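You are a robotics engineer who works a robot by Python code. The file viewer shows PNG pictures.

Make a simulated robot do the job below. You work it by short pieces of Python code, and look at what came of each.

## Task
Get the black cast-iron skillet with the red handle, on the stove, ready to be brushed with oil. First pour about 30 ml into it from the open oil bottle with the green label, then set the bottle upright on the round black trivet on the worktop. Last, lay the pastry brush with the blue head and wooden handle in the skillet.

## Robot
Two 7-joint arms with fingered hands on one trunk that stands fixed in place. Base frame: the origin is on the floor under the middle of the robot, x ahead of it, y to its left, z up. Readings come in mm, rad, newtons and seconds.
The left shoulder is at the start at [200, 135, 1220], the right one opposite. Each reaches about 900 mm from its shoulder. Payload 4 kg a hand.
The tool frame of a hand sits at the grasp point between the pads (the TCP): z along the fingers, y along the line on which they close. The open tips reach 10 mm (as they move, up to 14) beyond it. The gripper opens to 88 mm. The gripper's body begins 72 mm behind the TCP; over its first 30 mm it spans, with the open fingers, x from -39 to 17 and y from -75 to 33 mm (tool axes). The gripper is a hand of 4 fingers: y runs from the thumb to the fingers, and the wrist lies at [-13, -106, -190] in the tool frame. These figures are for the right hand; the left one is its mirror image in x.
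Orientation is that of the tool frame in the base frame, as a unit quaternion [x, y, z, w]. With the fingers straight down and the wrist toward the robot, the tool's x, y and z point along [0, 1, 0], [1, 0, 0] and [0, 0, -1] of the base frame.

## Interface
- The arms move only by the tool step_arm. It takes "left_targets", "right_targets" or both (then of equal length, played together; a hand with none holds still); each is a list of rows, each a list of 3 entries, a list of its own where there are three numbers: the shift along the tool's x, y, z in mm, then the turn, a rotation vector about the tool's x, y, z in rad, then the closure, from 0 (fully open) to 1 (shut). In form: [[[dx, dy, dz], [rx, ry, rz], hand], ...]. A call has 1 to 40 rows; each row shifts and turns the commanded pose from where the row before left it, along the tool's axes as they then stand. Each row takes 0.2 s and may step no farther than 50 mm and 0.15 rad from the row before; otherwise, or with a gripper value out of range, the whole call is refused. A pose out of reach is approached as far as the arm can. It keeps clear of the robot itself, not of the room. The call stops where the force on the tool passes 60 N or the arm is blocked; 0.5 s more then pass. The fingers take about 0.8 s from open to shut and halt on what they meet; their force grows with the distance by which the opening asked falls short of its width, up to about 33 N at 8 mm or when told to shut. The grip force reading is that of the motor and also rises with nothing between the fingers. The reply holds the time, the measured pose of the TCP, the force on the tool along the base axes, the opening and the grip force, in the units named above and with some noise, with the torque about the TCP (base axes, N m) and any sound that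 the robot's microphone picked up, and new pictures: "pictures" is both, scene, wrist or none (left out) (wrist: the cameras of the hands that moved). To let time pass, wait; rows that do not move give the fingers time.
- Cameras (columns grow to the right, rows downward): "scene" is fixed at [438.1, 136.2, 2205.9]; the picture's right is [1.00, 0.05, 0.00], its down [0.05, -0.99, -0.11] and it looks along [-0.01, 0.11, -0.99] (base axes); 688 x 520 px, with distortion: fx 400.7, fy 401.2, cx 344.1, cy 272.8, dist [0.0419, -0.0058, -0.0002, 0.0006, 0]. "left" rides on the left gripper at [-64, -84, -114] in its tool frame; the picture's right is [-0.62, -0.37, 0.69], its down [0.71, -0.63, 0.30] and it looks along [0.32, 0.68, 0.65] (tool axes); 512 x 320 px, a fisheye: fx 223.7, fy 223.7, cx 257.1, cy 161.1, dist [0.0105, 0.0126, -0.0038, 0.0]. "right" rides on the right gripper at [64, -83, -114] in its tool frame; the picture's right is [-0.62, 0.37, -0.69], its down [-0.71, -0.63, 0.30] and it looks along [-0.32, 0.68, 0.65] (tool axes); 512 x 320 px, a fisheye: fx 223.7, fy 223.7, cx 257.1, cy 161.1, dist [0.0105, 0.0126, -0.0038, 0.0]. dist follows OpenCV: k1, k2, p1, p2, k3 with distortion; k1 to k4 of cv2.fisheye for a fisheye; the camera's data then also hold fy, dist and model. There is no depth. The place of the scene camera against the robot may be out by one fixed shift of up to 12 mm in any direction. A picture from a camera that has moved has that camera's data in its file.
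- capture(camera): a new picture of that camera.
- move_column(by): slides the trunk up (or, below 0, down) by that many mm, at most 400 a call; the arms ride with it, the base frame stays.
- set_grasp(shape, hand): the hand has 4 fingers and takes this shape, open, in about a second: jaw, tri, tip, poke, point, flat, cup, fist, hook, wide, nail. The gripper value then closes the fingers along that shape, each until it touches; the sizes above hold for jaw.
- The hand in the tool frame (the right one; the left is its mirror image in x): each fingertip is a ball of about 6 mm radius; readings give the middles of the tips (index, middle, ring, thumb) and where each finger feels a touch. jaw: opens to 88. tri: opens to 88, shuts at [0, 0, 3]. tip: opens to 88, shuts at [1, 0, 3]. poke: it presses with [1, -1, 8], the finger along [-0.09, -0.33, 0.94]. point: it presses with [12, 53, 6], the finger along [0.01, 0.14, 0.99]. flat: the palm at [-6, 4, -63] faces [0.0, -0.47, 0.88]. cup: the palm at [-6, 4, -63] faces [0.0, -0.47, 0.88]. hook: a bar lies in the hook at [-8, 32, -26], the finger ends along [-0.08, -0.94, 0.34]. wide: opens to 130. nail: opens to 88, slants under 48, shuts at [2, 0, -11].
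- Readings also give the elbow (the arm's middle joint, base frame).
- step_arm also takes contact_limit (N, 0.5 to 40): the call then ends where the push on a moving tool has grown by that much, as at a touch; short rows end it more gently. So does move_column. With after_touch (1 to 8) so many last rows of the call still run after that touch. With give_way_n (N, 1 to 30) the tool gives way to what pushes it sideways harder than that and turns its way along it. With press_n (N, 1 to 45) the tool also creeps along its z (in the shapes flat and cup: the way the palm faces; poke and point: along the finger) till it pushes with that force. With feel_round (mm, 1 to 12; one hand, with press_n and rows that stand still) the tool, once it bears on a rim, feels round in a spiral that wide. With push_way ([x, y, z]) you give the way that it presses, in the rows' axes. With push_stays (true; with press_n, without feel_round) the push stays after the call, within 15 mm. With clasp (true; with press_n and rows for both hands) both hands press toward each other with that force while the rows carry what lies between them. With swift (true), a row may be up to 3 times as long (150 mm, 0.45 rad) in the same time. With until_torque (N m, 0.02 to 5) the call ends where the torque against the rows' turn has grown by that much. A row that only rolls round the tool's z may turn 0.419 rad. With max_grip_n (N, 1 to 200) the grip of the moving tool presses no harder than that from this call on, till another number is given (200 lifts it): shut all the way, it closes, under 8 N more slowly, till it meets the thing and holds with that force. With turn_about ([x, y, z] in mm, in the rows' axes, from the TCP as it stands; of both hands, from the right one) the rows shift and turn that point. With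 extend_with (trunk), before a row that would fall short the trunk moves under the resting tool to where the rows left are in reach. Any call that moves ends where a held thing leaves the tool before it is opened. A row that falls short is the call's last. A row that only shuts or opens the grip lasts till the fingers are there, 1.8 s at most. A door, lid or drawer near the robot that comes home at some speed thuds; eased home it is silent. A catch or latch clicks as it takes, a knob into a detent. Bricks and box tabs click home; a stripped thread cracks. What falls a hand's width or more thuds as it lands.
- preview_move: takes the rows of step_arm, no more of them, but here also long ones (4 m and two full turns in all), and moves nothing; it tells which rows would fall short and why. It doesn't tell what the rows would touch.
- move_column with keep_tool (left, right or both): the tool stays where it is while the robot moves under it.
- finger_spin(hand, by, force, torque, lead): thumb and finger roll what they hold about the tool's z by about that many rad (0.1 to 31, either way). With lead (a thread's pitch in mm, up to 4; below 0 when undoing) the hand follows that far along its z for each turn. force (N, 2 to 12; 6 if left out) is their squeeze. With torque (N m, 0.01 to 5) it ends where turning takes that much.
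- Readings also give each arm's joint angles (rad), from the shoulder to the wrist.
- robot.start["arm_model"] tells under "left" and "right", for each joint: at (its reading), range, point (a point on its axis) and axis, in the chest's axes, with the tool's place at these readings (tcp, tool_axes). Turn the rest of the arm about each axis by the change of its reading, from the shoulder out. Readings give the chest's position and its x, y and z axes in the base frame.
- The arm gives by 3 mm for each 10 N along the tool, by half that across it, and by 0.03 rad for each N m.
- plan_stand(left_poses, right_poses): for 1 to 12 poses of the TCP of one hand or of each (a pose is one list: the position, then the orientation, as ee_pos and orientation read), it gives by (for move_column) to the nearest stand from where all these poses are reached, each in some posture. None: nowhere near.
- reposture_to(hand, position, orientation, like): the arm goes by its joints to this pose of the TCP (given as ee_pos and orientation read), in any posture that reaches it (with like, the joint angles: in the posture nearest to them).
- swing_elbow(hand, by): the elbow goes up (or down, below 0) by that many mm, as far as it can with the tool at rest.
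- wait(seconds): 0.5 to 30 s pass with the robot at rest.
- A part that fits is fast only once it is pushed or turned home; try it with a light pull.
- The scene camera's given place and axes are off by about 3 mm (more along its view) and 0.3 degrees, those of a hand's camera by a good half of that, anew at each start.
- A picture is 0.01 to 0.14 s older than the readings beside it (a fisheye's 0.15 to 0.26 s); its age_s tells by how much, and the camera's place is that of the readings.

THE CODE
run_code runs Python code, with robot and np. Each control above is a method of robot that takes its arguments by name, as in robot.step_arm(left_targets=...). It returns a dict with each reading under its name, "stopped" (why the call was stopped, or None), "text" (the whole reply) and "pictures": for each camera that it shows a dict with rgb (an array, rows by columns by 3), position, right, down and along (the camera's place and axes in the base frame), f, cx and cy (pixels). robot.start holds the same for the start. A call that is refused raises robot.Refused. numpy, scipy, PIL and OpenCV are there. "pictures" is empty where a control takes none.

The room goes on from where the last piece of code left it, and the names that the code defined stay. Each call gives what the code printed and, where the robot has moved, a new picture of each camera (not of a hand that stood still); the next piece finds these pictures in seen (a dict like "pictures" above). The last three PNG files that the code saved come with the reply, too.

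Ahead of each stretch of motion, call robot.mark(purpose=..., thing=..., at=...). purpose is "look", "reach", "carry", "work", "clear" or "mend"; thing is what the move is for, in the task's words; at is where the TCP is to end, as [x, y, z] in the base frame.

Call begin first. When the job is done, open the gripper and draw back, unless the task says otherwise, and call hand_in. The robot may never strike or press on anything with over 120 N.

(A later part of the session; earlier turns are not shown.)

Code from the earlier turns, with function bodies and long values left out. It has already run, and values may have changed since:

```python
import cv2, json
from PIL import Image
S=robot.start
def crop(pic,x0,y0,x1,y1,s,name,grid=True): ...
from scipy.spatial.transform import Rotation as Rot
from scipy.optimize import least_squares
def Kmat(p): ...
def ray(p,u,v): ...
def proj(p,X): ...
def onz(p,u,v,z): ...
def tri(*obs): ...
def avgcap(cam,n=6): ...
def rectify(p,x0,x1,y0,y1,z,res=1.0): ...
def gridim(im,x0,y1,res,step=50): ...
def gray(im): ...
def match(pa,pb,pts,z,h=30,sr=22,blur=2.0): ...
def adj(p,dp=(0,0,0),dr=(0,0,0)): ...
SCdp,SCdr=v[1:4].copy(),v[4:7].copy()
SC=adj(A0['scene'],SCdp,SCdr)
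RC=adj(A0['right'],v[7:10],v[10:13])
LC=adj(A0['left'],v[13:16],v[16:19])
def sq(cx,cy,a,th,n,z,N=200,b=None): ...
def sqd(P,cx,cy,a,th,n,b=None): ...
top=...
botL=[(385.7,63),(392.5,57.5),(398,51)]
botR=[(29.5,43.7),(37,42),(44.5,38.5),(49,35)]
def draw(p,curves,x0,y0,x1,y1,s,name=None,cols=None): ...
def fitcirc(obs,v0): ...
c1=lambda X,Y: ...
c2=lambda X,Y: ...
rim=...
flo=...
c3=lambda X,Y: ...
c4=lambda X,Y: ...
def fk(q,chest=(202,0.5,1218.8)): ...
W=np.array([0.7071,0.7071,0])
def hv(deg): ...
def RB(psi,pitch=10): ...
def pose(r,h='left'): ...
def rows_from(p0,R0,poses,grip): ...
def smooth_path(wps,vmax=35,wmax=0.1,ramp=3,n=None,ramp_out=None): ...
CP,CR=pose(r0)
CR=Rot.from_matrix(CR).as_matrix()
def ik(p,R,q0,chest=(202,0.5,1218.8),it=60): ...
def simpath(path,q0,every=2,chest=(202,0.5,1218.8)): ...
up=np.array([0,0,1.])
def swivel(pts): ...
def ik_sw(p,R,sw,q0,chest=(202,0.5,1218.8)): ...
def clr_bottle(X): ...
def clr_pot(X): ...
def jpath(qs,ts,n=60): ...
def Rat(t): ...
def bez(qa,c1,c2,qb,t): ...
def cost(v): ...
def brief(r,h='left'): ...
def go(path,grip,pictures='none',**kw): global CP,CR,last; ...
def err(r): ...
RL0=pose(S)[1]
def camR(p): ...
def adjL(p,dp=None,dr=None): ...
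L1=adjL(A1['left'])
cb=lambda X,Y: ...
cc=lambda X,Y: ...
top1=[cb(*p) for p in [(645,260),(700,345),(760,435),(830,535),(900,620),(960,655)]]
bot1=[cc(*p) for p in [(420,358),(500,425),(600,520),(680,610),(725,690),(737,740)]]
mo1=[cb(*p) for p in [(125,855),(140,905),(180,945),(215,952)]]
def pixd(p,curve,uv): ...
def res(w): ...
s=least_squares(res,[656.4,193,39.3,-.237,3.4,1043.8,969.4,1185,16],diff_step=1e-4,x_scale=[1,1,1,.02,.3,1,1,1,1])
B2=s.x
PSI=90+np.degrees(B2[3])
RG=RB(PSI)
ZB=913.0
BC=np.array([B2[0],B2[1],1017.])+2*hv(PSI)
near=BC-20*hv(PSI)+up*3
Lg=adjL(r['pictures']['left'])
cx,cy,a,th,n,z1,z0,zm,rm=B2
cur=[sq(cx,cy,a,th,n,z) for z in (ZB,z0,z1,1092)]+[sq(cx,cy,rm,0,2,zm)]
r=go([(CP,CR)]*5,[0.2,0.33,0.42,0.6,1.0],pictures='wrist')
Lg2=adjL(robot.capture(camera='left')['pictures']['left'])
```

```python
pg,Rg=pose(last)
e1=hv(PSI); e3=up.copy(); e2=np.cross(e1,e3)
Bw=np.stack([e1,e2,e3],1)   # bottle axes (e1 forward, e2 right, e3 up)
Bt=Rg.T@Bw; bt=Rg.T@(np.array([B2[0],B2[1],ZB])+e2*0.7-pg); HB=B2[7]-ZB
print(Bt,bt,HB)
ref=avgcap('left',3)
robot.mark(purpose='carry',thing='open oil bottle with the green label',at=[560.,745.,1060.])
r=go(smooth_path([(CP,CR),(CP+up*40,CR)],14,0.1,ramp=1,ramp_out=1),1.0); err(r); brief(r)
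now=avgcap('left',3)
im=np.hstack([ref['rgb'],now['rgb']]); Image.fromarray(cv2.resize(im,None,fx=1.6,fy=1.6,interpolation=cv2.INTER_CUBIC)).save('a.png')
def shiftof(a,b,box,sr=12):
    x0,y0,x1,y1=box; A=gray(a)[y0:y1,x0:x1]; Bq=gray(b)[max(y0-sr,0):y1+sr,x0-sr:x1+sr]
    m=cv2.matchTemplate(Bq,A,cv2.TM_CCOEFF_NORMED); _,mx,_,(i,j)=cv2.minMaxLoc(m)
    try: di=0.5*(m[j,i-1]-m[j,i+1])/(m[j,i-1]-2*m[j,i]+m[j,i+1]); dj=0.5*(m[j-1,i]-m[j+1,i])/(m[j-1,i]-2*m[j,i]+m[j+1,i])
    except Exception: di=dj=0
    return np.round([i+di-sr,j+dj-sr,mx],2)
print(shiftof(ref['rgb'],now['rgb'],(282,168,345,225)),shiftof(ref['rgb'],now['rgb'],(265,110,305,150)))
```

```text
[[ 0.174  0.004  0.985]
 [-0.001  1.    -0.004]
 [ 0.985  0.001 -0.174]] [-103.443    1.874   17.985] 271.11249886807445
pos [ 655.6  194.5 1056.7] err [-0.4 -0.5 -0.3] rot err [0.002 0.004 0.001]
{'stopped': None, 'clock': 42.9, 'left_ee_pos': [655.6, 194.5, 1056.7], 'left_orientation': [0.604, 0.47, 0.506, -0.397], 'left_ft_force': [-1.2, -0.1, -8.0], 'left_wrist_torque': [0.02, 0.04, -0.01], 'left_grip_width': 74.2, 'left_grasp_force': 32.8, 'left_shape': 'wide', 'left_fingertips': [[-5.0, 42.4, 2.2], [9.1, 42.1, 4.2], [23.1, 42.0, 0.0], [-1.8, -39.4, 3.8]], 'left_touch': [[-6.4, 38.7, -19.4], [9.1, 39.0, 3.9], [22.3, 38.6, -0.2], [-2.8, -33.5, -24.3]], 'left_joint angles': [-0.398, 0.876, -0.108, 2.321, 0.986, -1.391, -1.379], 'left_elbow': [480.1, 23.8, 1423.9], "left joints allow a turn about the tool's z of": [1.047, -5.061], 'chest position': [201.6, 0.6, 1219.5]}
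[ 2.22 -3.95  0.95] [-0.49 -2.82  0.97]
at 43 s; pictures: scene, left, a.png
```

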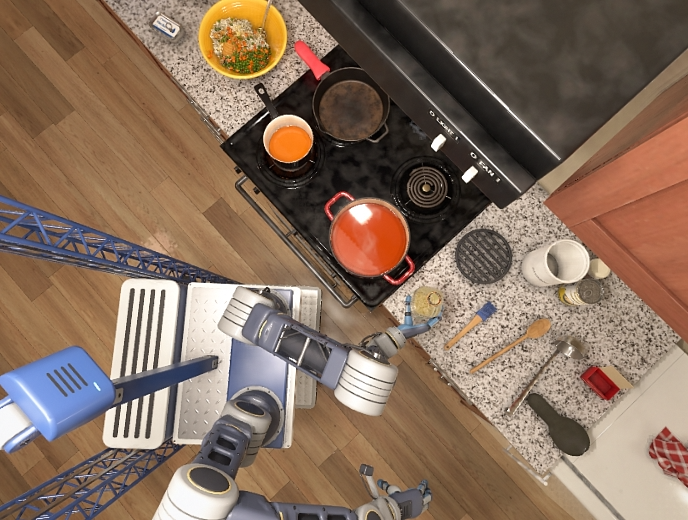

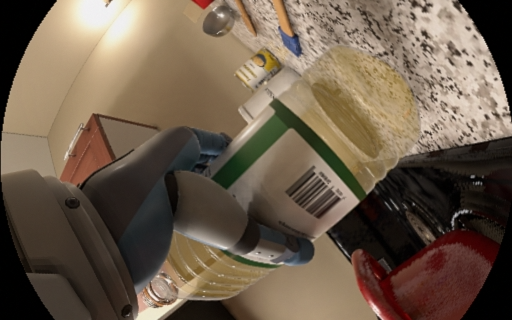

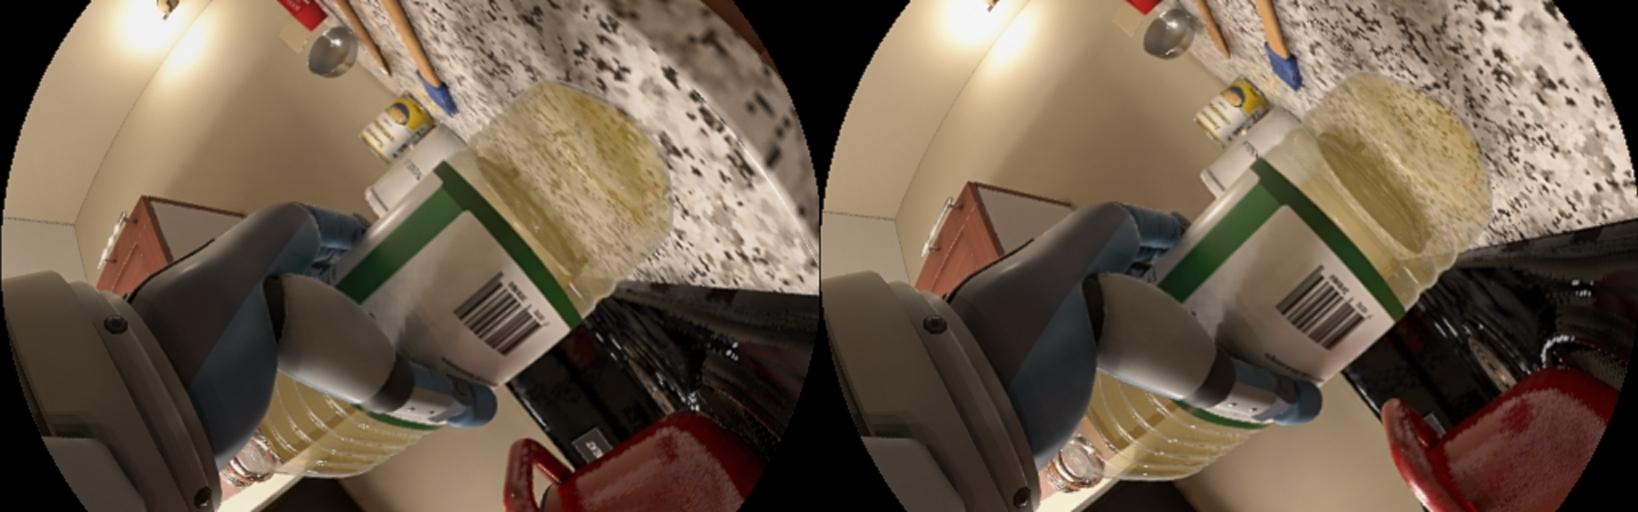

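```python
r=robot.wait(seconds=4); print(r['left_mean force'],r['left_fingertips'],r['left_touch'])
now2=avgcap('left',3); scn=avgcap('scene',3)
print('creep',shiftof(now['rgb'],now2['rgb'],(282,168,345,225)),shiftof(now['rgb'],now2['rgb'],(265,110,305,150)))
# camera in tool frame
def cam_tool():
    q=dict(LC); q['position']=RL0.T@(LC['position']-np.array(S['left_ee_pos']))
    for k in ['right','down','along']: q[k]=RL0.T@LC[k]
    return q
CT=cam_tool(); print(CT['position'])
def surf(uv,Bt,bt):
    o,d=ray(CT,*uv); o=Bt.T@(o-bt); d=Bt.T@d
    for t in np.arange(40,260,0.25):
        X=o+d*t
        if sqd(X,0,0,B2[2],0,B2[4])<=0: return X
feat=[(276,103),(284,128),(295,134),(314,173),(286,195),(314,222),(342,199),(357,203),(284,222),(325,188),(222,191),(255,262)]
F3=[];FU=[]
for f in feat:
    X=surf(f,Bt,bt); s_=shiftof(ref['rgb'],now2['rgb'],(f[0]-7,f[1]-7,f[0]+8,f[1]+8),8); print(f,None if X is None else X.round(1),s_)
    if X is not None and s_[2]>0.9: F3.append(X); FU.append(np.array(f)+s_[:2])
F3=np.array(F3);FU=np.array(FU)
crop(ref,120,255,200,320,10,'a.png'); crop(now2,120,255,200,320,10,'b.png'); crop(scn,395,275,455,335,12,'c.png')
```

```text
[0.03, -0.02, -8.73] [[-6.9, 44.7, 3.4], [8.1, 43.0, 3.9], [22.1, 42.1, 1.4], [-1.1, -39.5, 3.8]] [[-5.9, 38.6, -19.3], [7.6, 38.9, 2.8], [21.8, 40.1, -0.3], [-2.1, -33.5, -23.7]]
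creep [-1.31  2.72  0.96] [0.34 1.67 0.98]
[ -62.9    -83.276 -113.689]
(276, 103) [-37.8  22.5  58.4] [-0.32 -1.55  0.95]
(284, 128) [-39.2   0.3  64.9] [-0.32 -1.31  0.99]
(295, 134) [-39.3  -8.3  62.7] [ 0.14 -1.3   0.99]
(314, 173) [-34.2 -29.8  68. ] [ 0.49 -1.07  0.94]
(286, 195) [-34.6 -29.4  84.7] [ 0.77 -1.07  0.98]
(314, 222) [-10.8 -39.2  85.4] [ 1.23 -1.13  0.98]
(342, 199) [-11.1 -39.2  66.1] [ 1.07 -1.65  0.97]
(357, 203) [  9.2 -39.2  61. ] [ 1.7  -1.81  0.99]
(284, 222) [-26.9 -36.   94.7] [4.34 0.89 0.95]
(325, 188) [-27.3 -35.9  68.7] [ 0.87 -1.25  0.97]
(222, 191) [-39.2  -3.6 113.6] [ 0.78 -0.58  0.98]
(255, 262) [-13.8 -39.  126.5] [ 1.43 -1.08  0.97]
at 47 s; pictures: scene, a.png, b.png, c.png
```

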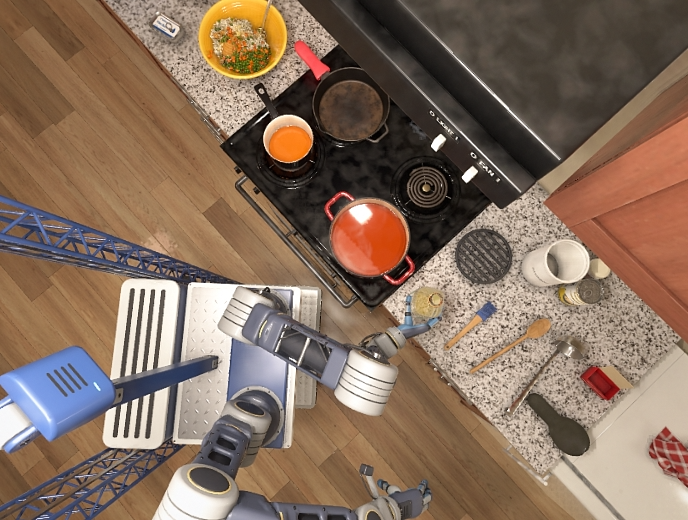

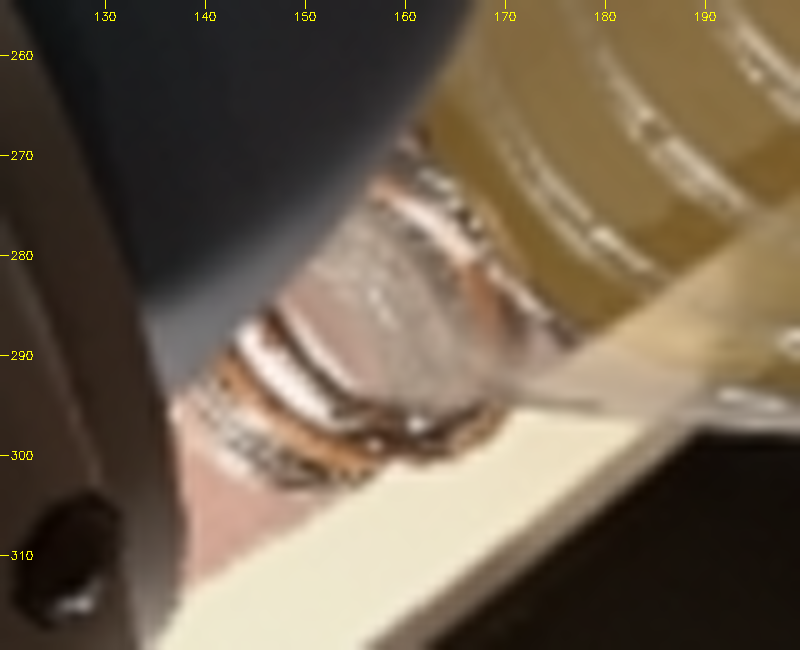

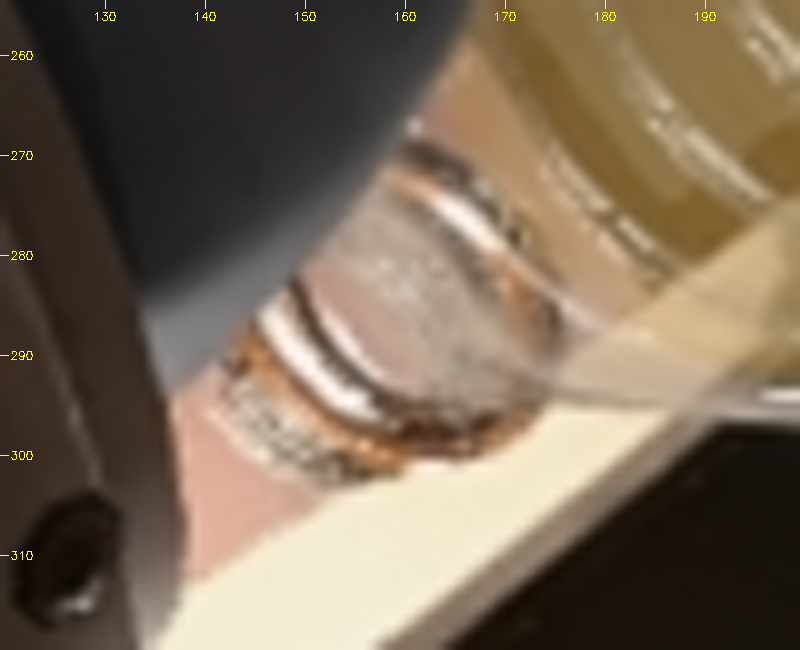

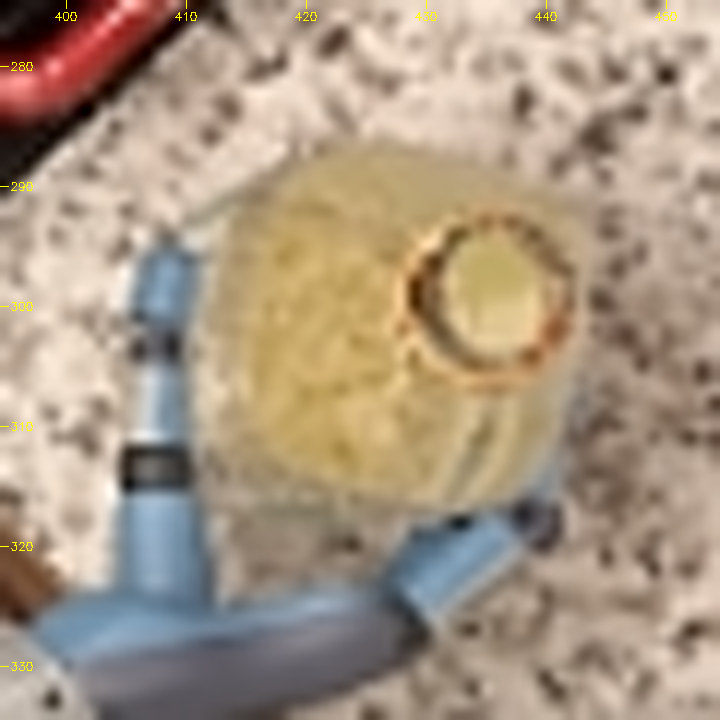

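```python
good=[0,1,2,3,4,5,6,7,9,10,11]
FR=np.array([feat[i] for i in good]); F3=np.array([surf(feat[i],Bt,bt) for i in good])
def bpose(pic,extra=None):
    uv=[];X=[]
    for f,x in zip(FR,F3):
        s_=shiftof(ref['rgb'],pic['rgb'],(f[0]-7,f[1]-7,f[0]+8,f[1]+8),12)
        if s_[2]>0.88: uv.append(f+s_[:2]); X.append(x)
    uv=np.array(uv);X=np.array(X); c=np.array([0,0,104.])
    def res(w):
        Y=(Bt@(Rot.from_rotvec(w[3:]).apply(X-c)+c+w[:3]).T).T+bt
        return np.r_[(proj(CT,Y)-uv).ravel()/0.3,w[:3]/3,w[3:]/0.08]
    s=least_squares(res,np.zeros(6),loss='soft_l1',x_scale=[1,1,1,.01,.01,.01])
    return s.x[:3].round(1),np.degrees(s.x[3:]).round(1),len(X)
print(bpose(now),bpose(now2))
for i in range(4):
    r=robot.wait(seconds=1); print(bpose(robot.capture(camera='left')['pictures']['left']),r['left_fingertips'],r['left_grasp_force'])
p,R=pose(r); m=p+R@(bt+Bt@[0,0,HB]); print(m,onz(SC,435.8,299,m[2]))
```

```text
(array([-0.3, -0.4, -2. ]), array([ 1.2,  1.4, -0.3]), 11) (array([-0.1,  0.1, -1.3]), array([-0.1,  1.1,  0.2]), 11)
(array([-0.1,  0.1, -1.3]), array([-0.1,  1.1,  0.2]), 11) [[-6.9, 44.7, 3.4], [8.1, 43.0, 3.9], [22.1, 42.1, 1.4], [-1.1, -39.5, 3.8]] 32.8
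(array([-0.1,  0. , -1.4]), array([-0. ,  1.6, -0. ]), 11) [[-5.1, 44.1, 2.8], [7.8, 42.0, 3.1], [22.1, 42.1, 1.4], [-1.1, -39.5, 3.8]] 33.4
(array([-0.1,  0. , -1.4]), array([-0. ,  1.6,  0. ]), 11) [[-5.1, 44.1, 2.8], [7.8, 42.0, 3.1], [22.1, 42.1, 1.4], [-1.1, -39.5, 3.8]] 32.5
(array([-0.2, -0.1, -1.5]), array([-0.1,  1.6,  0. ]), 11) [[-5.7, 44.6, 3.3], [8.1, 42.4, 4.9], [22.1, 42.1, 1.4], [-1.1, -39.5, 3.8]] 33.2
[ 657.075  193.411 1222.511] [ 654.105  198.662 1222.511]
at 51 s; pictures: scene
```

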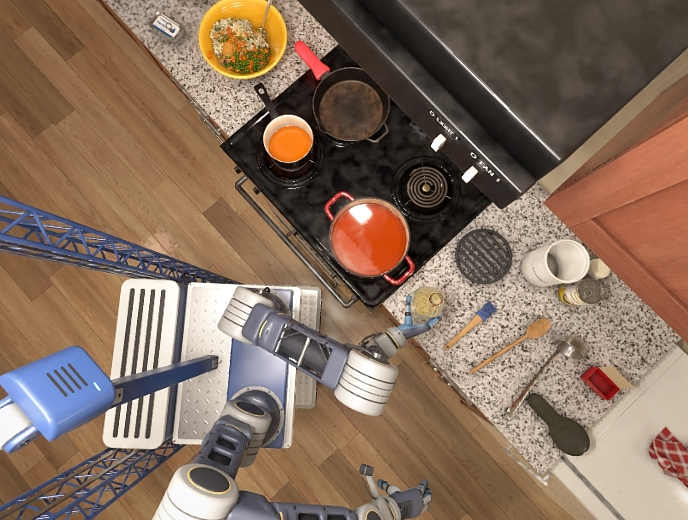

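```python
Bt0,bt0=Bt.copy(),bt.copy()
def bottle_in_tool(dp,dr):
    c=np.array([0,0,104.]); M=Rot.from_rotvec(np.radians(dr)).as_matrix()
    return Bt0@M, bt0+Bt0@(c+dp-M@c)
Bh,bh=bottle_in_tool(np.array([0,0,-1.5]),[0,1.6,0])
LIP=np.array([14,0,HB])
def Baxes(psi,tilt):
    t=np.radians(tilt); f=hv(psi); a1=np.cos(t)*f-np.sin(t)*up; a3=np.sin(t)*f+np.cos(t)*up
    return np.stack([a1,np.cross(a1,a3),a3],1)
def tool_for(pt,bp,psi,tilt):
    R=Baxes(psi,tilt)@Bh.T; return np.array(pt,float)-R@(bh+Bh@np.array(bp,float)),R
BP=np.vstack([sq(0,0,39.5,0,3.6,z,12) for z in (0,45,90,135,185)]+[sq(0,0,28,0,2.5,220,8),sq(0,0,18,0,2,250,8),sq(0,0,16,0,2,271,8)])
HPc=np.array([[x,y,z] for x in (-20,10,39) for y,z in [(55,8),(58,-35),(50,-60),(33,-90),(0,-63),(-40,-65),(-55,-40),(-50,8),(-75,-90)]]+[[-64,-84,-114],[-90,-100,-130],[-70,-115,-140]]+[list(np.array([13,-106,-190])+60*np.array(d)) for d in [(1,0,0),(-1,0,0),(0,1,0),(0,-1,0),(0,0,1)]],float)
def cyl(X,c,r,zt): return np.hypot(np.maximum(np.hypot(X[:,0]-c[0],X[:,1]-c[1])-r,0),np.maximum(X[:,2]-zt,0)).min()
def clr(X):
    return dict(pot=round(clr_pot(X)),sk=round(min(cyl(X,(423,824),125,987),cyl(X,(510,735),35,987))),sp=round(cyl(X,(237,677),80,1055)),top=round(X[:,2].min()-932),back=round(1049-(X@W).max()),crock=round(cyl(X,(1060,333),68,1062)))
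def allpts(p,R): return np.vstack([p+HPc@R.T,p+(bh+BP@Bh.T)@R.T])
PS=152; LP=np.r_[np.array([423,824.])-18*hv(PS)[:2],0]
wps=[(CP,CR),tool_for([668,225,1060],[0,0,0],80,0),tool_for([692,360,1100],[0,0,0],97,0),tool_for([675,550,1085],[0,0,0],125,0),tool_for([520,765,1285],LIP,147,18),tool_for(LP+[8,-4,1195],LIP,PS,42),tool_for(LP+[0,0,1128],LIP,PS,60)]
path=smooth_path(wps,30,0.075,ramp=3,ramp_out=5); print(len(path))
for p,R in path[::2]+[path[-1]]:
    print(p.round(),'tilt',round(np.degrees(np.arccos((R@Bh)[2,2]))),'lip',(p+R@(bh+Bh@LIP)).round(),clr(allpts(p,R)))
ext=[tool_for(LP+[0,0,z],LIP,PS,t) for t,z in [(66,1110),(72,1095),(78,1085),(84,1080)]]
for p,R in ext: print(p.round(),clr(allpts(p,R)))
qq=simpath(path+ext,last['left_joint angles'],5)
print(robot.preview_move(left_targets=rows_from(CP,CR,path[1::2]+ext,1))['text'])
```

```text
37
[ 656.  196. 1064.] tilt 1 lip [ 662.  213. 1229.] {'pot': 45, 'sk': 483, 'sp': 512, 'top': 25, 'back': 400, 'crock': 307}
[ 659.  200. 1101.] tilt 1 lip [ 664.  216. 1266.] {'pot': 48, 'sk': 479, 'sp': 514, 'top': 62, 'back': 396, 'crock': 307}
[ 665.  219. 1157.] tilt 0 lip [ 669.  232. 1322.] {'pot': 37, 'sk': 466, 'sp': 505, 'top': 119, 'back': 380, 'crock': 298}
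[ 675.  265. 1192.] tilt 0 lip [ 678.  278. 1356.] {'pot': 37, 'sk': 432, 'sp': 480, 'top': 153, 'back': 339, 'crock': 280}
[ 685.  322. 1204.] tilt 0 lip [ 686.  336. 1369.] {'pot': 50, 'sk': 387, 'sp': 452, 'top': 165, 'back': 287, 'crock': 268}
[ 693.  381. 1207.] tilt 0 lip [ 692.  394. 1372.] {'pot': 63, 'sk': 341, 'sp': 424, 'top': 168, 'back': 237, 'crock': 261}
[ 695.  438. 1206.] tilt 1 lip [ 693.  450. 1371.] {'pot': 68, 'sk': 295, 'sp': 396, 'top': 167, 'back': 193, 'crock': 271}
[ 689.  494. 1201.] tilt 1 lip [ 686.  504. 1366.] {'pot': 77, 'sk': 248, 'sp': 366, 'top': 162, 'back': 156, 'crock': 279}
[ 673.  550. 1191.] tilt 0 lip [ 667.  562. 1356.] {'pot': 90, 'sk': 198, 'sp': 333, 'top': 153, 'back': 127, 'crock': 304}
[ 650.  604. 1179.] tilt 3 lip [ 636.  620. 1343.] {'pot': 90, 'sk': 149, 'sp': 302, 'top': 139, 'back': 106, 'crock': 313}
[ 622.  654. 1165.] tilt 7 lip [ 598.  677. 1327.] {'pot': 97, 'sk': 103, 'sp': 273, 'top': 123, 'back': 87, 'crock': 330}
[ 592.  702. 1147.] tilt 13 lip [ 553.  732. 1305.] {'pot': 113, 'sk': 61, 'sp': 246, 'top': 103, 'back': 71, 'crock': 360}
[ 568.  736. 1128.] tilt 20 lip [ 510.  774. 1278.] {'pot': 131, 'sk': 32, 'sp': 224, 'top': 82, 'back': 62, 'crock': 392}
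[ 555.  751. 1109.] tilt 28 lip [ 478.  797. 1247.] {'pot': 143, 'sk': 18, 'sp': 207, 'top': 64, 'back': 59, 'crock': 416}
[ 551.  755. 1091.] tilt 37 lip [ 456.  808. 1215.] {'pot': 149, 'sk': 27, 'sp': 192, 'top': 51, 'back': 59, 'crock': 430}
[ 554.  753. 1077.] tilt 45 lip [ 443.  813. 1184.] {'pot': 153, 'sk': 25, 'sp': 180, 'top': 42, 'back': 59, 'crock': 432}
[ 562.  748. 1066.] tilt 53 lip [ 439.  815. 1155.] {'pot': 158, 'sk': 35, 'sp': 177, 'top': 39, 'back': 56, 'crock': 434}
[ 568.  745. 1060.] tilt 58 lip [ 439.  816. 1136.] {'pot': 161, 'sk': 33, 'sp': 175, 'top': 38, 'back': 53, 'crock': 435}
[ 570.  744. 1058.] tilt 60 lip [ 439.  816. 1128.] {'pot': 163, 'sk': 32, 'sp': 173, 'top': 38, 'back': 52, 'crock': 436}
[ 570.  744. 1058.] tilt 60 lip [ 439.  816. 1128.] {'pot': 163, 'sk': 32, 'sp': 173, 'top': 38, 'back': 52, 'crock': 436}
[ 576.  741. 1056.] {'pot': 169, 'sk': 35, 'sp': 166, 'top': 44, 'back': 49, 'crock': 441}
[ 580.  739. 1057.] {'pot': 178, 'sk': 42, 'sp': 161, 'top': 55, 'back': 47, 'crock': 445}
[ 583.  737. 1064.] {'pot': 189, 'sk': 46, 'sp': 158, 'top': 72, 'back': 46, 'crock': 443}
[ 584.  737. 1076.] {'pot': 189, 'sk': 55, 'sp': 156, 'top': 94, 'back': 45, 'crock': 443}
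0 tcp [ 656.  196. 1064.] q [-0.4   0.85 -0.11  2.32  0.99 -1.38 -1.39] elb [ 475.   25. 1429.] wr [ 509.   42. 1109.] err 0.0
5 tcp [ 670.  239. 1178.] q [-0.35  0.53 -0.19  2.32  1.03 -1.21 -1.69] elb [ 404.   68. 1512.] wr [ 537.   70. 1219.] err 0.0
10 tcp [ 693.  381. 1207.] q [-0.15  0.59 -0.32  2.03  1.16 -1.04 -1.9 ] elb [ 431.  112. 1499.] wr [ 620.  179. 1247.] err 0.0
15 tcp [ 682.  522. 1196.] q [ 0.08  0.81 -0.39  1.65  1.45 -0.98 -2.14] elb [ 484.  171. 1443.] wr [ 688.  308. 1235.] err 0.0
20 tcp [ 622.  654. 1165.] q [ 0.37  0.97 -0.37  1.34  1.7  -0.93 -2.3 ] elb [ 491.  262. 1395.] wr [ 685.  455. 1226.] err 0.0
25 tcp [ 560.  745. 1118.] q [ 0.67  1.06 -0.25  1.09  1.96 -0.83 -2.43] elb [ 455.  348. 1365.] wr [ 638.  576. 1231.] err 0.0
30 tcp [ 554.  753. 1077.] q [ 0.83  1.03 -0.1   1.1   2.12 -0.67 -2.41] elb [ 419.  379. 1375.] wr [ 595.  611. 1237.] err 0.0
35 tcp [ 569.  745. 1058.] q [ 0.93  1.01  0.02  1.14  2.24 -0.55 -2.43] elb [ 395.  395. 1381.] wr [ 572.  623. 1239.] err 0.0
40 tcp [ 584.  737. 1076.] q [ 1.22  0.98  0.38  1.17  2.48 -0.44 -2.63] elb [ 322.  429. 1393.] wr [ 516.  653. 1266.] err 0.0
every row is in reach
left fingertips at the last pose, as now bent (base frame): [[609.0, 772.0, 1074.0], [596.0, 778.0, 1073.0], [584.0, 784.0, 1075.0], [565.0, 701.0, 1073.0]]
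at 51 s; pictures: scene
```

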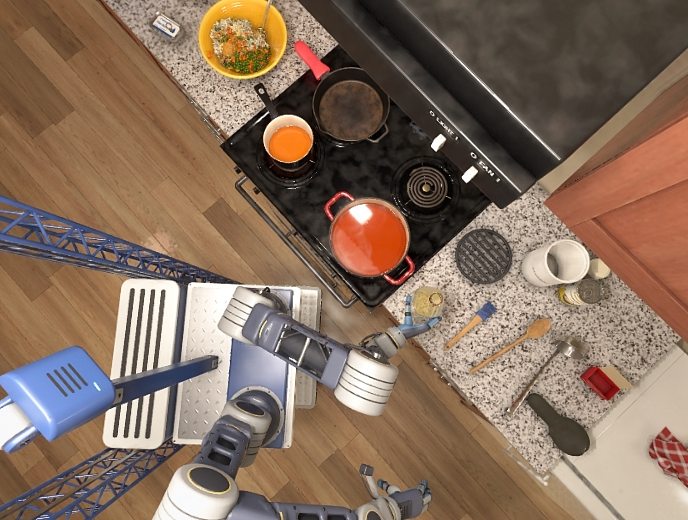

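```python
wps=[(CP,CR),tool_for([672,222,1062],[0,0,0],80,0),tool_for([695,360,1102],[0,0,0],97,0),tool_for([675,550,1092],[0,0,0],125,0),tool_for([525,760,1305],LIP,147,18),tool_for(LP+[10,-5,1215],LIP,PS,41),tool_for(LP+[0,0,1142],LIP,PS,58)]
path=smooth_path(wps,29,0.07,ramp=3,ramp_out=5); print(len(path))
cs=[clr(allpts(p,R)) for p,R in path[3:]]; print({k:min(c[k] for c in cs) for k in cs[0]})
assert len(path)<=40
robot.mark(purpose='carry',thing='open oil bottle with the green label, to the skillet',at=[float(a) for a in path[-1][0]])
r=go(path,1.0); err(r); brief(r)
A2={c:avgcap(c,4) for c in ['scene','left']}
print(bpose(A2['left']))
crop(A2['left'],0,0,512,320,2,'a.png'); crop(A2['scene'],280,30,460,210,5,'b.png')
```

```text
38
{'pot': 40, 'sk': 31, 'sp': 177, 'top': 45, 'back': 53, 'crock': 259}
pos [ 565.6  744.8 1065.9] err [-2.3 -0.5 -0.5] rot err [-0.001  0.006  0.002]
{'stopped': None, 'clock': 59.6, 'left_ee_pos': [565.6, 744.8, 1065.9], 'left_orientation': [0.238, 0.949, 0.048, -0.201], 'left_ft_force': [0.0, 0.1, -9.4], 'left_wrist_torque': [0.02, 0.07, -0.01], 'left_grip_width': 76.4, 'left_grasp_force': 33.2, 'left_shape': 'wide', 'left_fingertips': [[-5.8, 43.4, 2.8], [8.9, 42.1, 4.8], [23.0, 43.1, 0.5], [0.2, -38.8, 4.1]], 'left_touch': [[-6.0, 40.2, -17.7], [9.9, 39.4, 3.5], [22.9, 40.1, -0.1], [-1.0, -32.6, -22.7]], 'left_joint angles': [0.922, 0.99, 0.01, 1.143, 2.236, -0.562, -2.442], 'left_elbow': [395.4, 391.5, 1384.8], "left joints allow a turn about the tool's z of": [0.349, -1.047], 'chest position': [201.5, 1.1, 1217.7]}
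(array([ 0.7, -0.2, -0.2]), array([ 0.3, -0.3, -0.2]), 10)
at 60 s; pictures: scene, left, a.png, b.png
```

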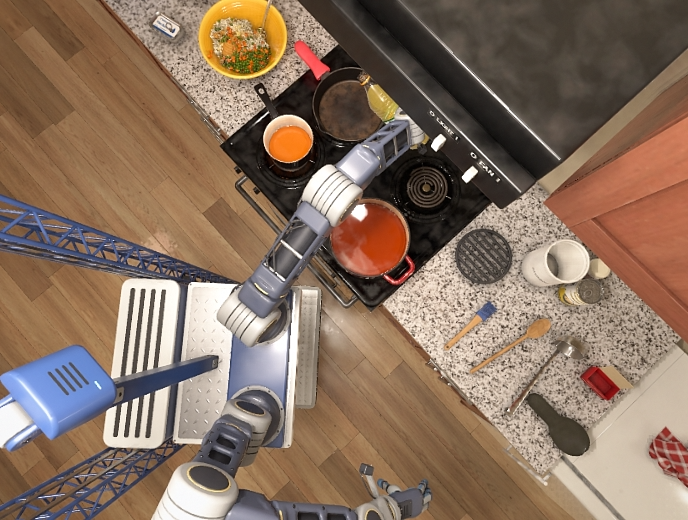

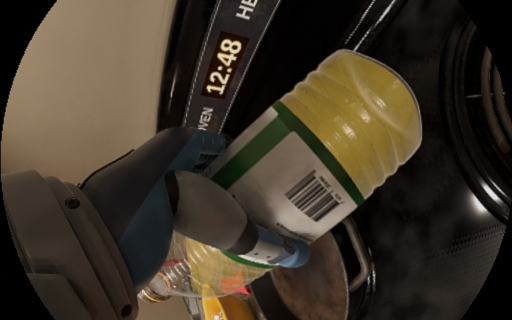

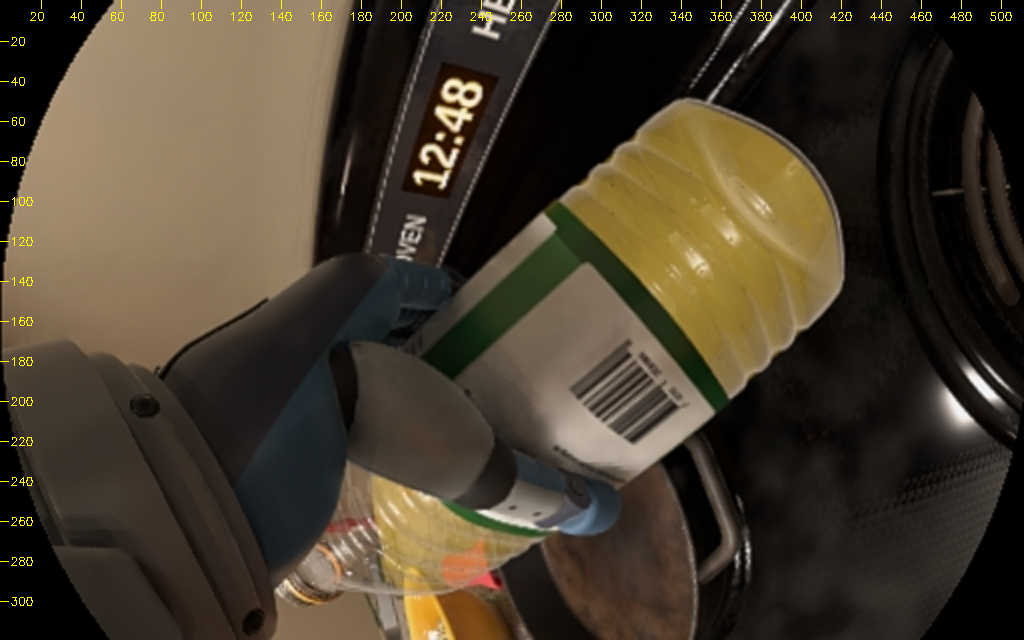

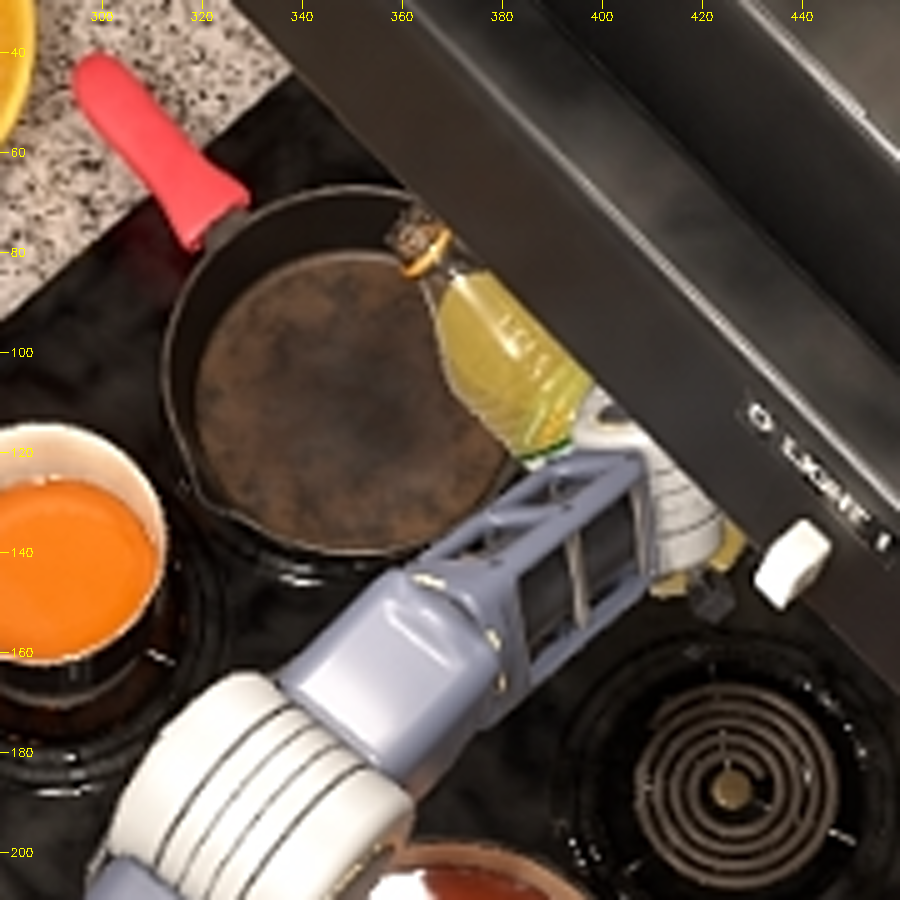

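```python
dp,dr,_=bpose(A2['left']); Bh,bh=bottle_in_tool(dp,dr)
p,R=pose(last); toW=lambda X:p+(bh+np.atleast_2d(X)@Bh.T)@R.T
print('tilt',np.degrees(np.arccos((R@Bh)[2,2])),'lip',toW(LIP))
L2=adjL(A2['left']); S2=adj(A2['scene'],SCdp,SCdr); print(L2['position'])
prof=[(180,39,3.6),(195,36.5,3.2),(210,31,2.7),(225,24,2.3),(240,17,2),(250,14.5,2),(271,15,2)]
rings=[toW(sq(0,0,a,0,n,z,60)) for z,a,n in prof]
draw(S2,rings,345,60,405,130,14,'a.png'); crop(S2,345,60,405,130,14,'b.png')
draw(L2,rings+[sq(423,824,123,0,2,985),sq(423,823,106,0,2,945)],125,200,375,320,5,'c.png')
```

```text
tilt 55.819514292261054 lip [[ 437.468  813.396 1147.199]]
[ 618.678  620.103 1143.588]
at 60 s; pictures: a.png, b.png, c.png
```

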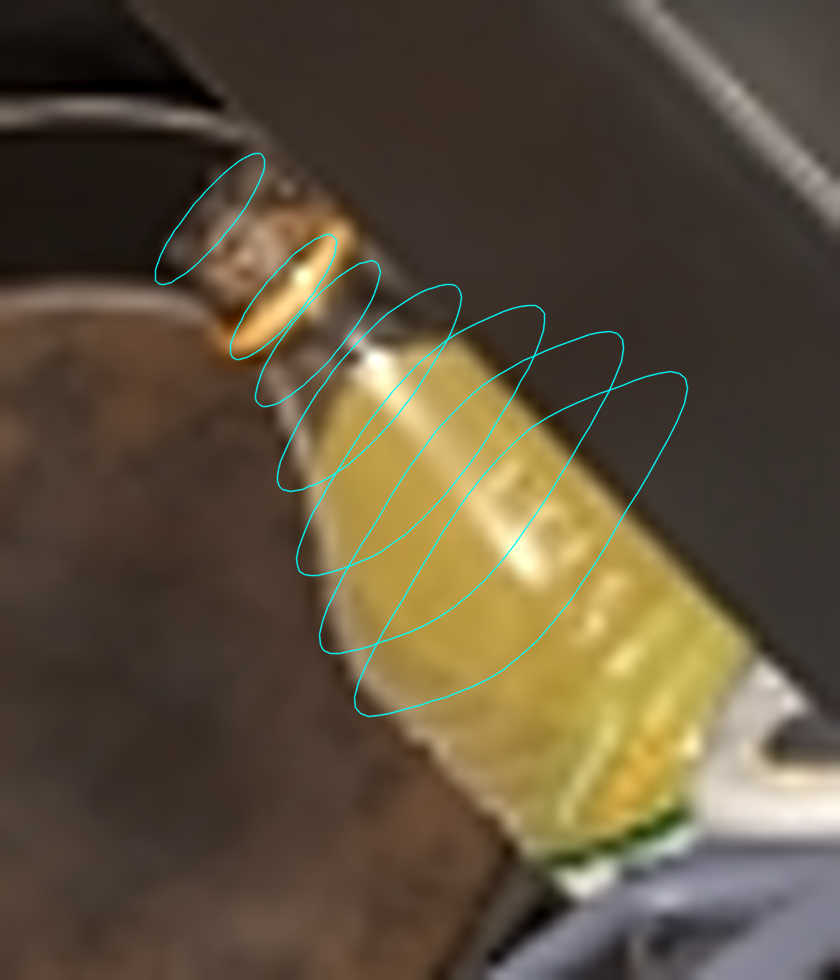

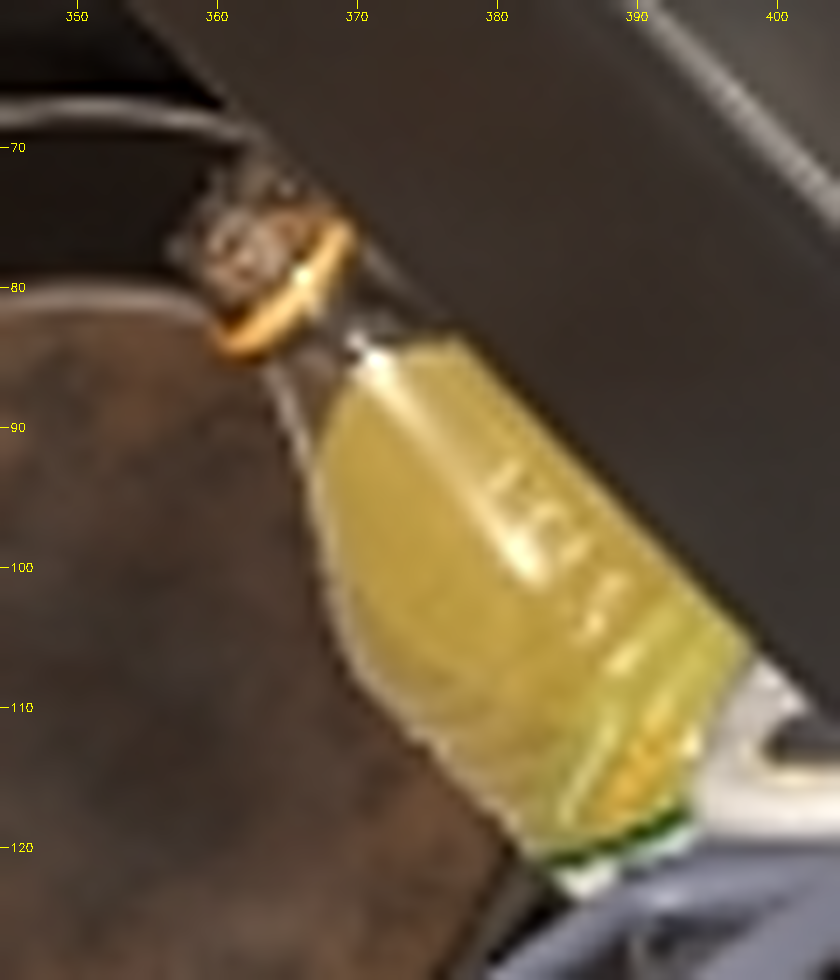

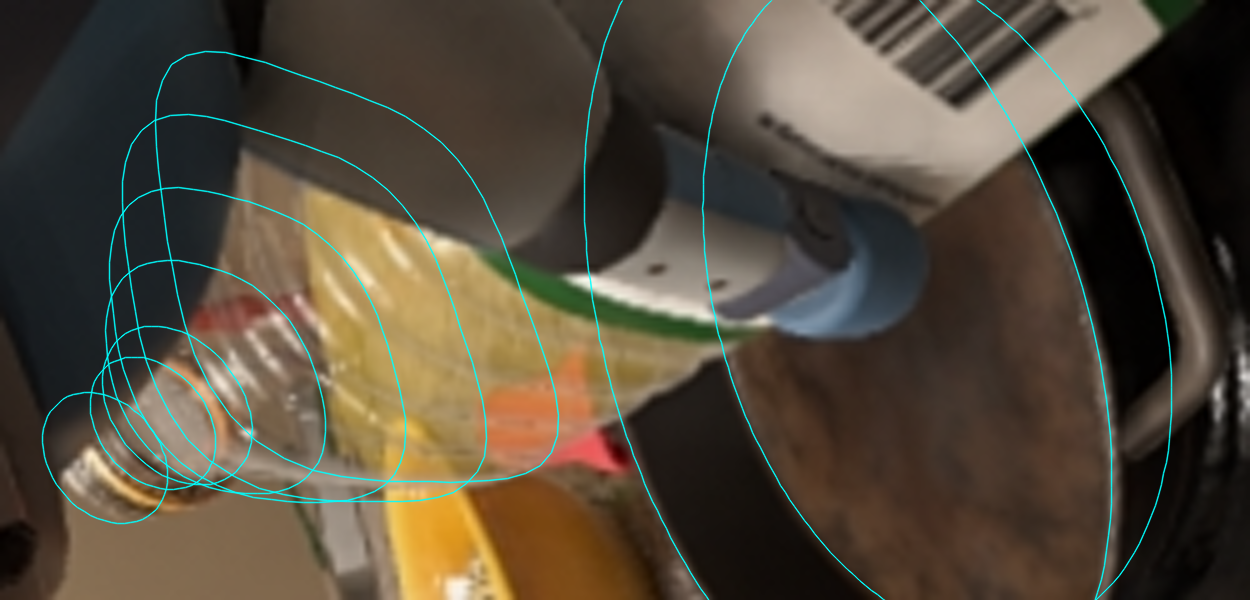

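```python
c5=lambda X,Y:(L2,125+X/5-.5,200+Y/5-.5)
rim2=[c5(*p) for p in [(1030,160),(1070,250),(1100,350),(1116,450),(1112,530),(1100,590),(622,420),(660,510),(700,580)]]
flo2=[c5(*p) for p in [(722,355),(760,450),(810,530),(880,595)]]
print(fitcirc(rim+rim2,[423,824,985,123]),fitcirc(flo+flo2,[423,824,945,106]))
for z in (1110,1115,1120,1125,1130): 
    print(z,[ (Bh.T@(R.T@(X-p)-bh)).round() for X in (onz(S2,371,86.3,z),onz(S2,367.2,93,z),onz(L2,186,245,z),onz(L2,190,275,z))])
zs=np.arange(1,271,2.)
pa=np.interp(zs,[0,8,180,195,210,225,240,250,271],[33,38,38,35,29.5,22.5,15.5,13,13]); pn=np.interp(zs,[0,180,210,240],[3.6,3.6,2.7,2])
gx=np.arange(-39,39.1,1.); GX,GY=np.meshgrid(gx,gx,indexing='ij')
Wd=np.array([((np.abs(GX/a)**n+np.abs(GY/a)**n)<=1).sum(1) for a,n in zip(pa,pn)])*2/1000.  # ml per (z,x) cell
def vol(tilt,level):  # level relative to lip
    t=np.radians(tilt); h=(zs[:,None]-271)*np.cos(t)-(gx[None,:]-13)*np.sin(t)
    return (Wd*np.clip((level-h)/1.5+.5,0,1)).sum()
print('cap',Wd.sum(),'upright',vol(0,179-271),[(l,round(vol(55.8,l))) for l in (-35,-30,-25,-20)])
print([(t,round(vol(t,0))) for t in range(66,86,2)])
```

```text
(array([422.636, 826.721, 983.13 , 123.783]), np.float64(1.2031388062115815)) (array([423.192, 822.676, 945.42 , 106.21 ]), np.float64(1.185230106152706))
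1110 [array([ 22.,  16., 217.]), array([ 22.,  -7., 217.]), array([ 17.,  27., 209.]), array([ 30.,   4., 228.])]
1115 [array([ 18.,  13., 219.]), array([ 17., -10., 219.]), array([ -4.,  10., 187.]), array([  7., -10., 203.])]
1120 [array([ 13.,  10., 221.]), array([ 13., -13., 221.]), array([-25.,  -7., 165.]), array([-16., -23., 179.])]
1125 [array([  8.,   7., 223.]), array([  8., -16., 222.]), array([-46., -24., 143.]), array([-39., -37., 154.])]
1130 [array([  3.,   4., 225.]), array([  3., -18., 224.]), array([-67., -41., 122.]), array([-61., -51., 129.])]
cap 1132.702 upright 931.047 [(-35, 952), (-30, 985), (-25, 1016), (-20, 1044)]
[(66, 1078), (68, 1062), (70, 1041), (72, 1016), (74, 983), (76, 941), (78, 884), (80, 805), (82, 713), (84, 619)]
at 60 s; pictures: none, as the robot has not moved
```

```python
LP=np.r_[np.array([423,825.])-15*hv(PS)[:2],0]
def lipz(t): return np.interp(t,[56,71,76,85],[1146,1095,1082,1075])
def pour_pose(t): return tool_for(LP+[0,0,lipz(t)],LIP,PS,t)
for t in (60,65,71,76,80): print(t,clr(allpts(*pour_pose(t))))
robot.mark(purpose='work',thing='pour oil from the bottle into the skillet',at=[float(a) for a in pour_pose(77)[0]])
path=smooth_path([(CP,CR),pour_pose(64),pour_pose(71)],10,0.03,ramp=2,ramp_out=5); print(len(path))
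r=go(path,1.0); err(r); TILT=71
def tilt_now(r,pic):
    dp,dr,n=bpose(pic); Bq,bq=bottle_in_tool(dp,dr); p,R=pose(r)
    return round(float(np.degrees(np.arccos((R@Bq)[2,2]))),2),(p+R@(bq+Bq@LIP)).round(),dr,n
Wt=[]
for i in range(3):
    r=robot.wait(seconds=15); Wt.append(r['left_mean force']); print(r['left_mean force'],r['right_mean force'],tilt_now(r,robot.capture(camera='left')['pictures']['left']))
A3={c:avgcap(c,5) for c in ['scene','left']}
crop(A3['scene'],310,55,410,145,10,'a.png'); crop(A3['left'],125,200,375,320,5,'b.png')
```

```text
60 {'pot': 168, 'sk': 35, 'sp': 174, 'top': 43, 'back': 52, 'crock': 443}
65 {'pot': 173, 'sk': 35, 'sp': 167, 'top': 46, 'back': 49, 'crock': 447}
71 {'pot': 177, 'sk': 37, 'sp': 160, 'top': 51, 'back': 47, 'crock': 450}
76 {'pot': 184, 'sk': 38, 'sp': 157, 'top': 60, 'back': 46, 'crock': 447}
80 {'pot': 190, 'sk': 45, 'sp': 156, 'top': 75, 'back': 46, 'crock': 446}
13
pos [ 577.3  739.6 1053.9] err [-1.  -1.4 -0.7] rot err [ 0.002  0.002 -0.   ]
[0.04, 0.01, -8.74] [0.03, -0.05, -0.04] (70.58, array([ 437.,  815., 1096.]), array([ 0.2, -0.6, -0.6]), 7)
[0.03, -0.03, -8.64] [0.04, -0.04, -0.07] (70.58, array([ 437.,  815., 1096.]), array([ 0.2, -0.6, -0.6]), 7)
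[-0.01, -0.03, -8.72] [-0.05, 0.01, -0.01] (70.08, array([ 436.,  815., 1097.]), array([ 0.4, -1.1, -0.9]), 7)
at 108 s; pictures: scene, left, a.png, b.png
```

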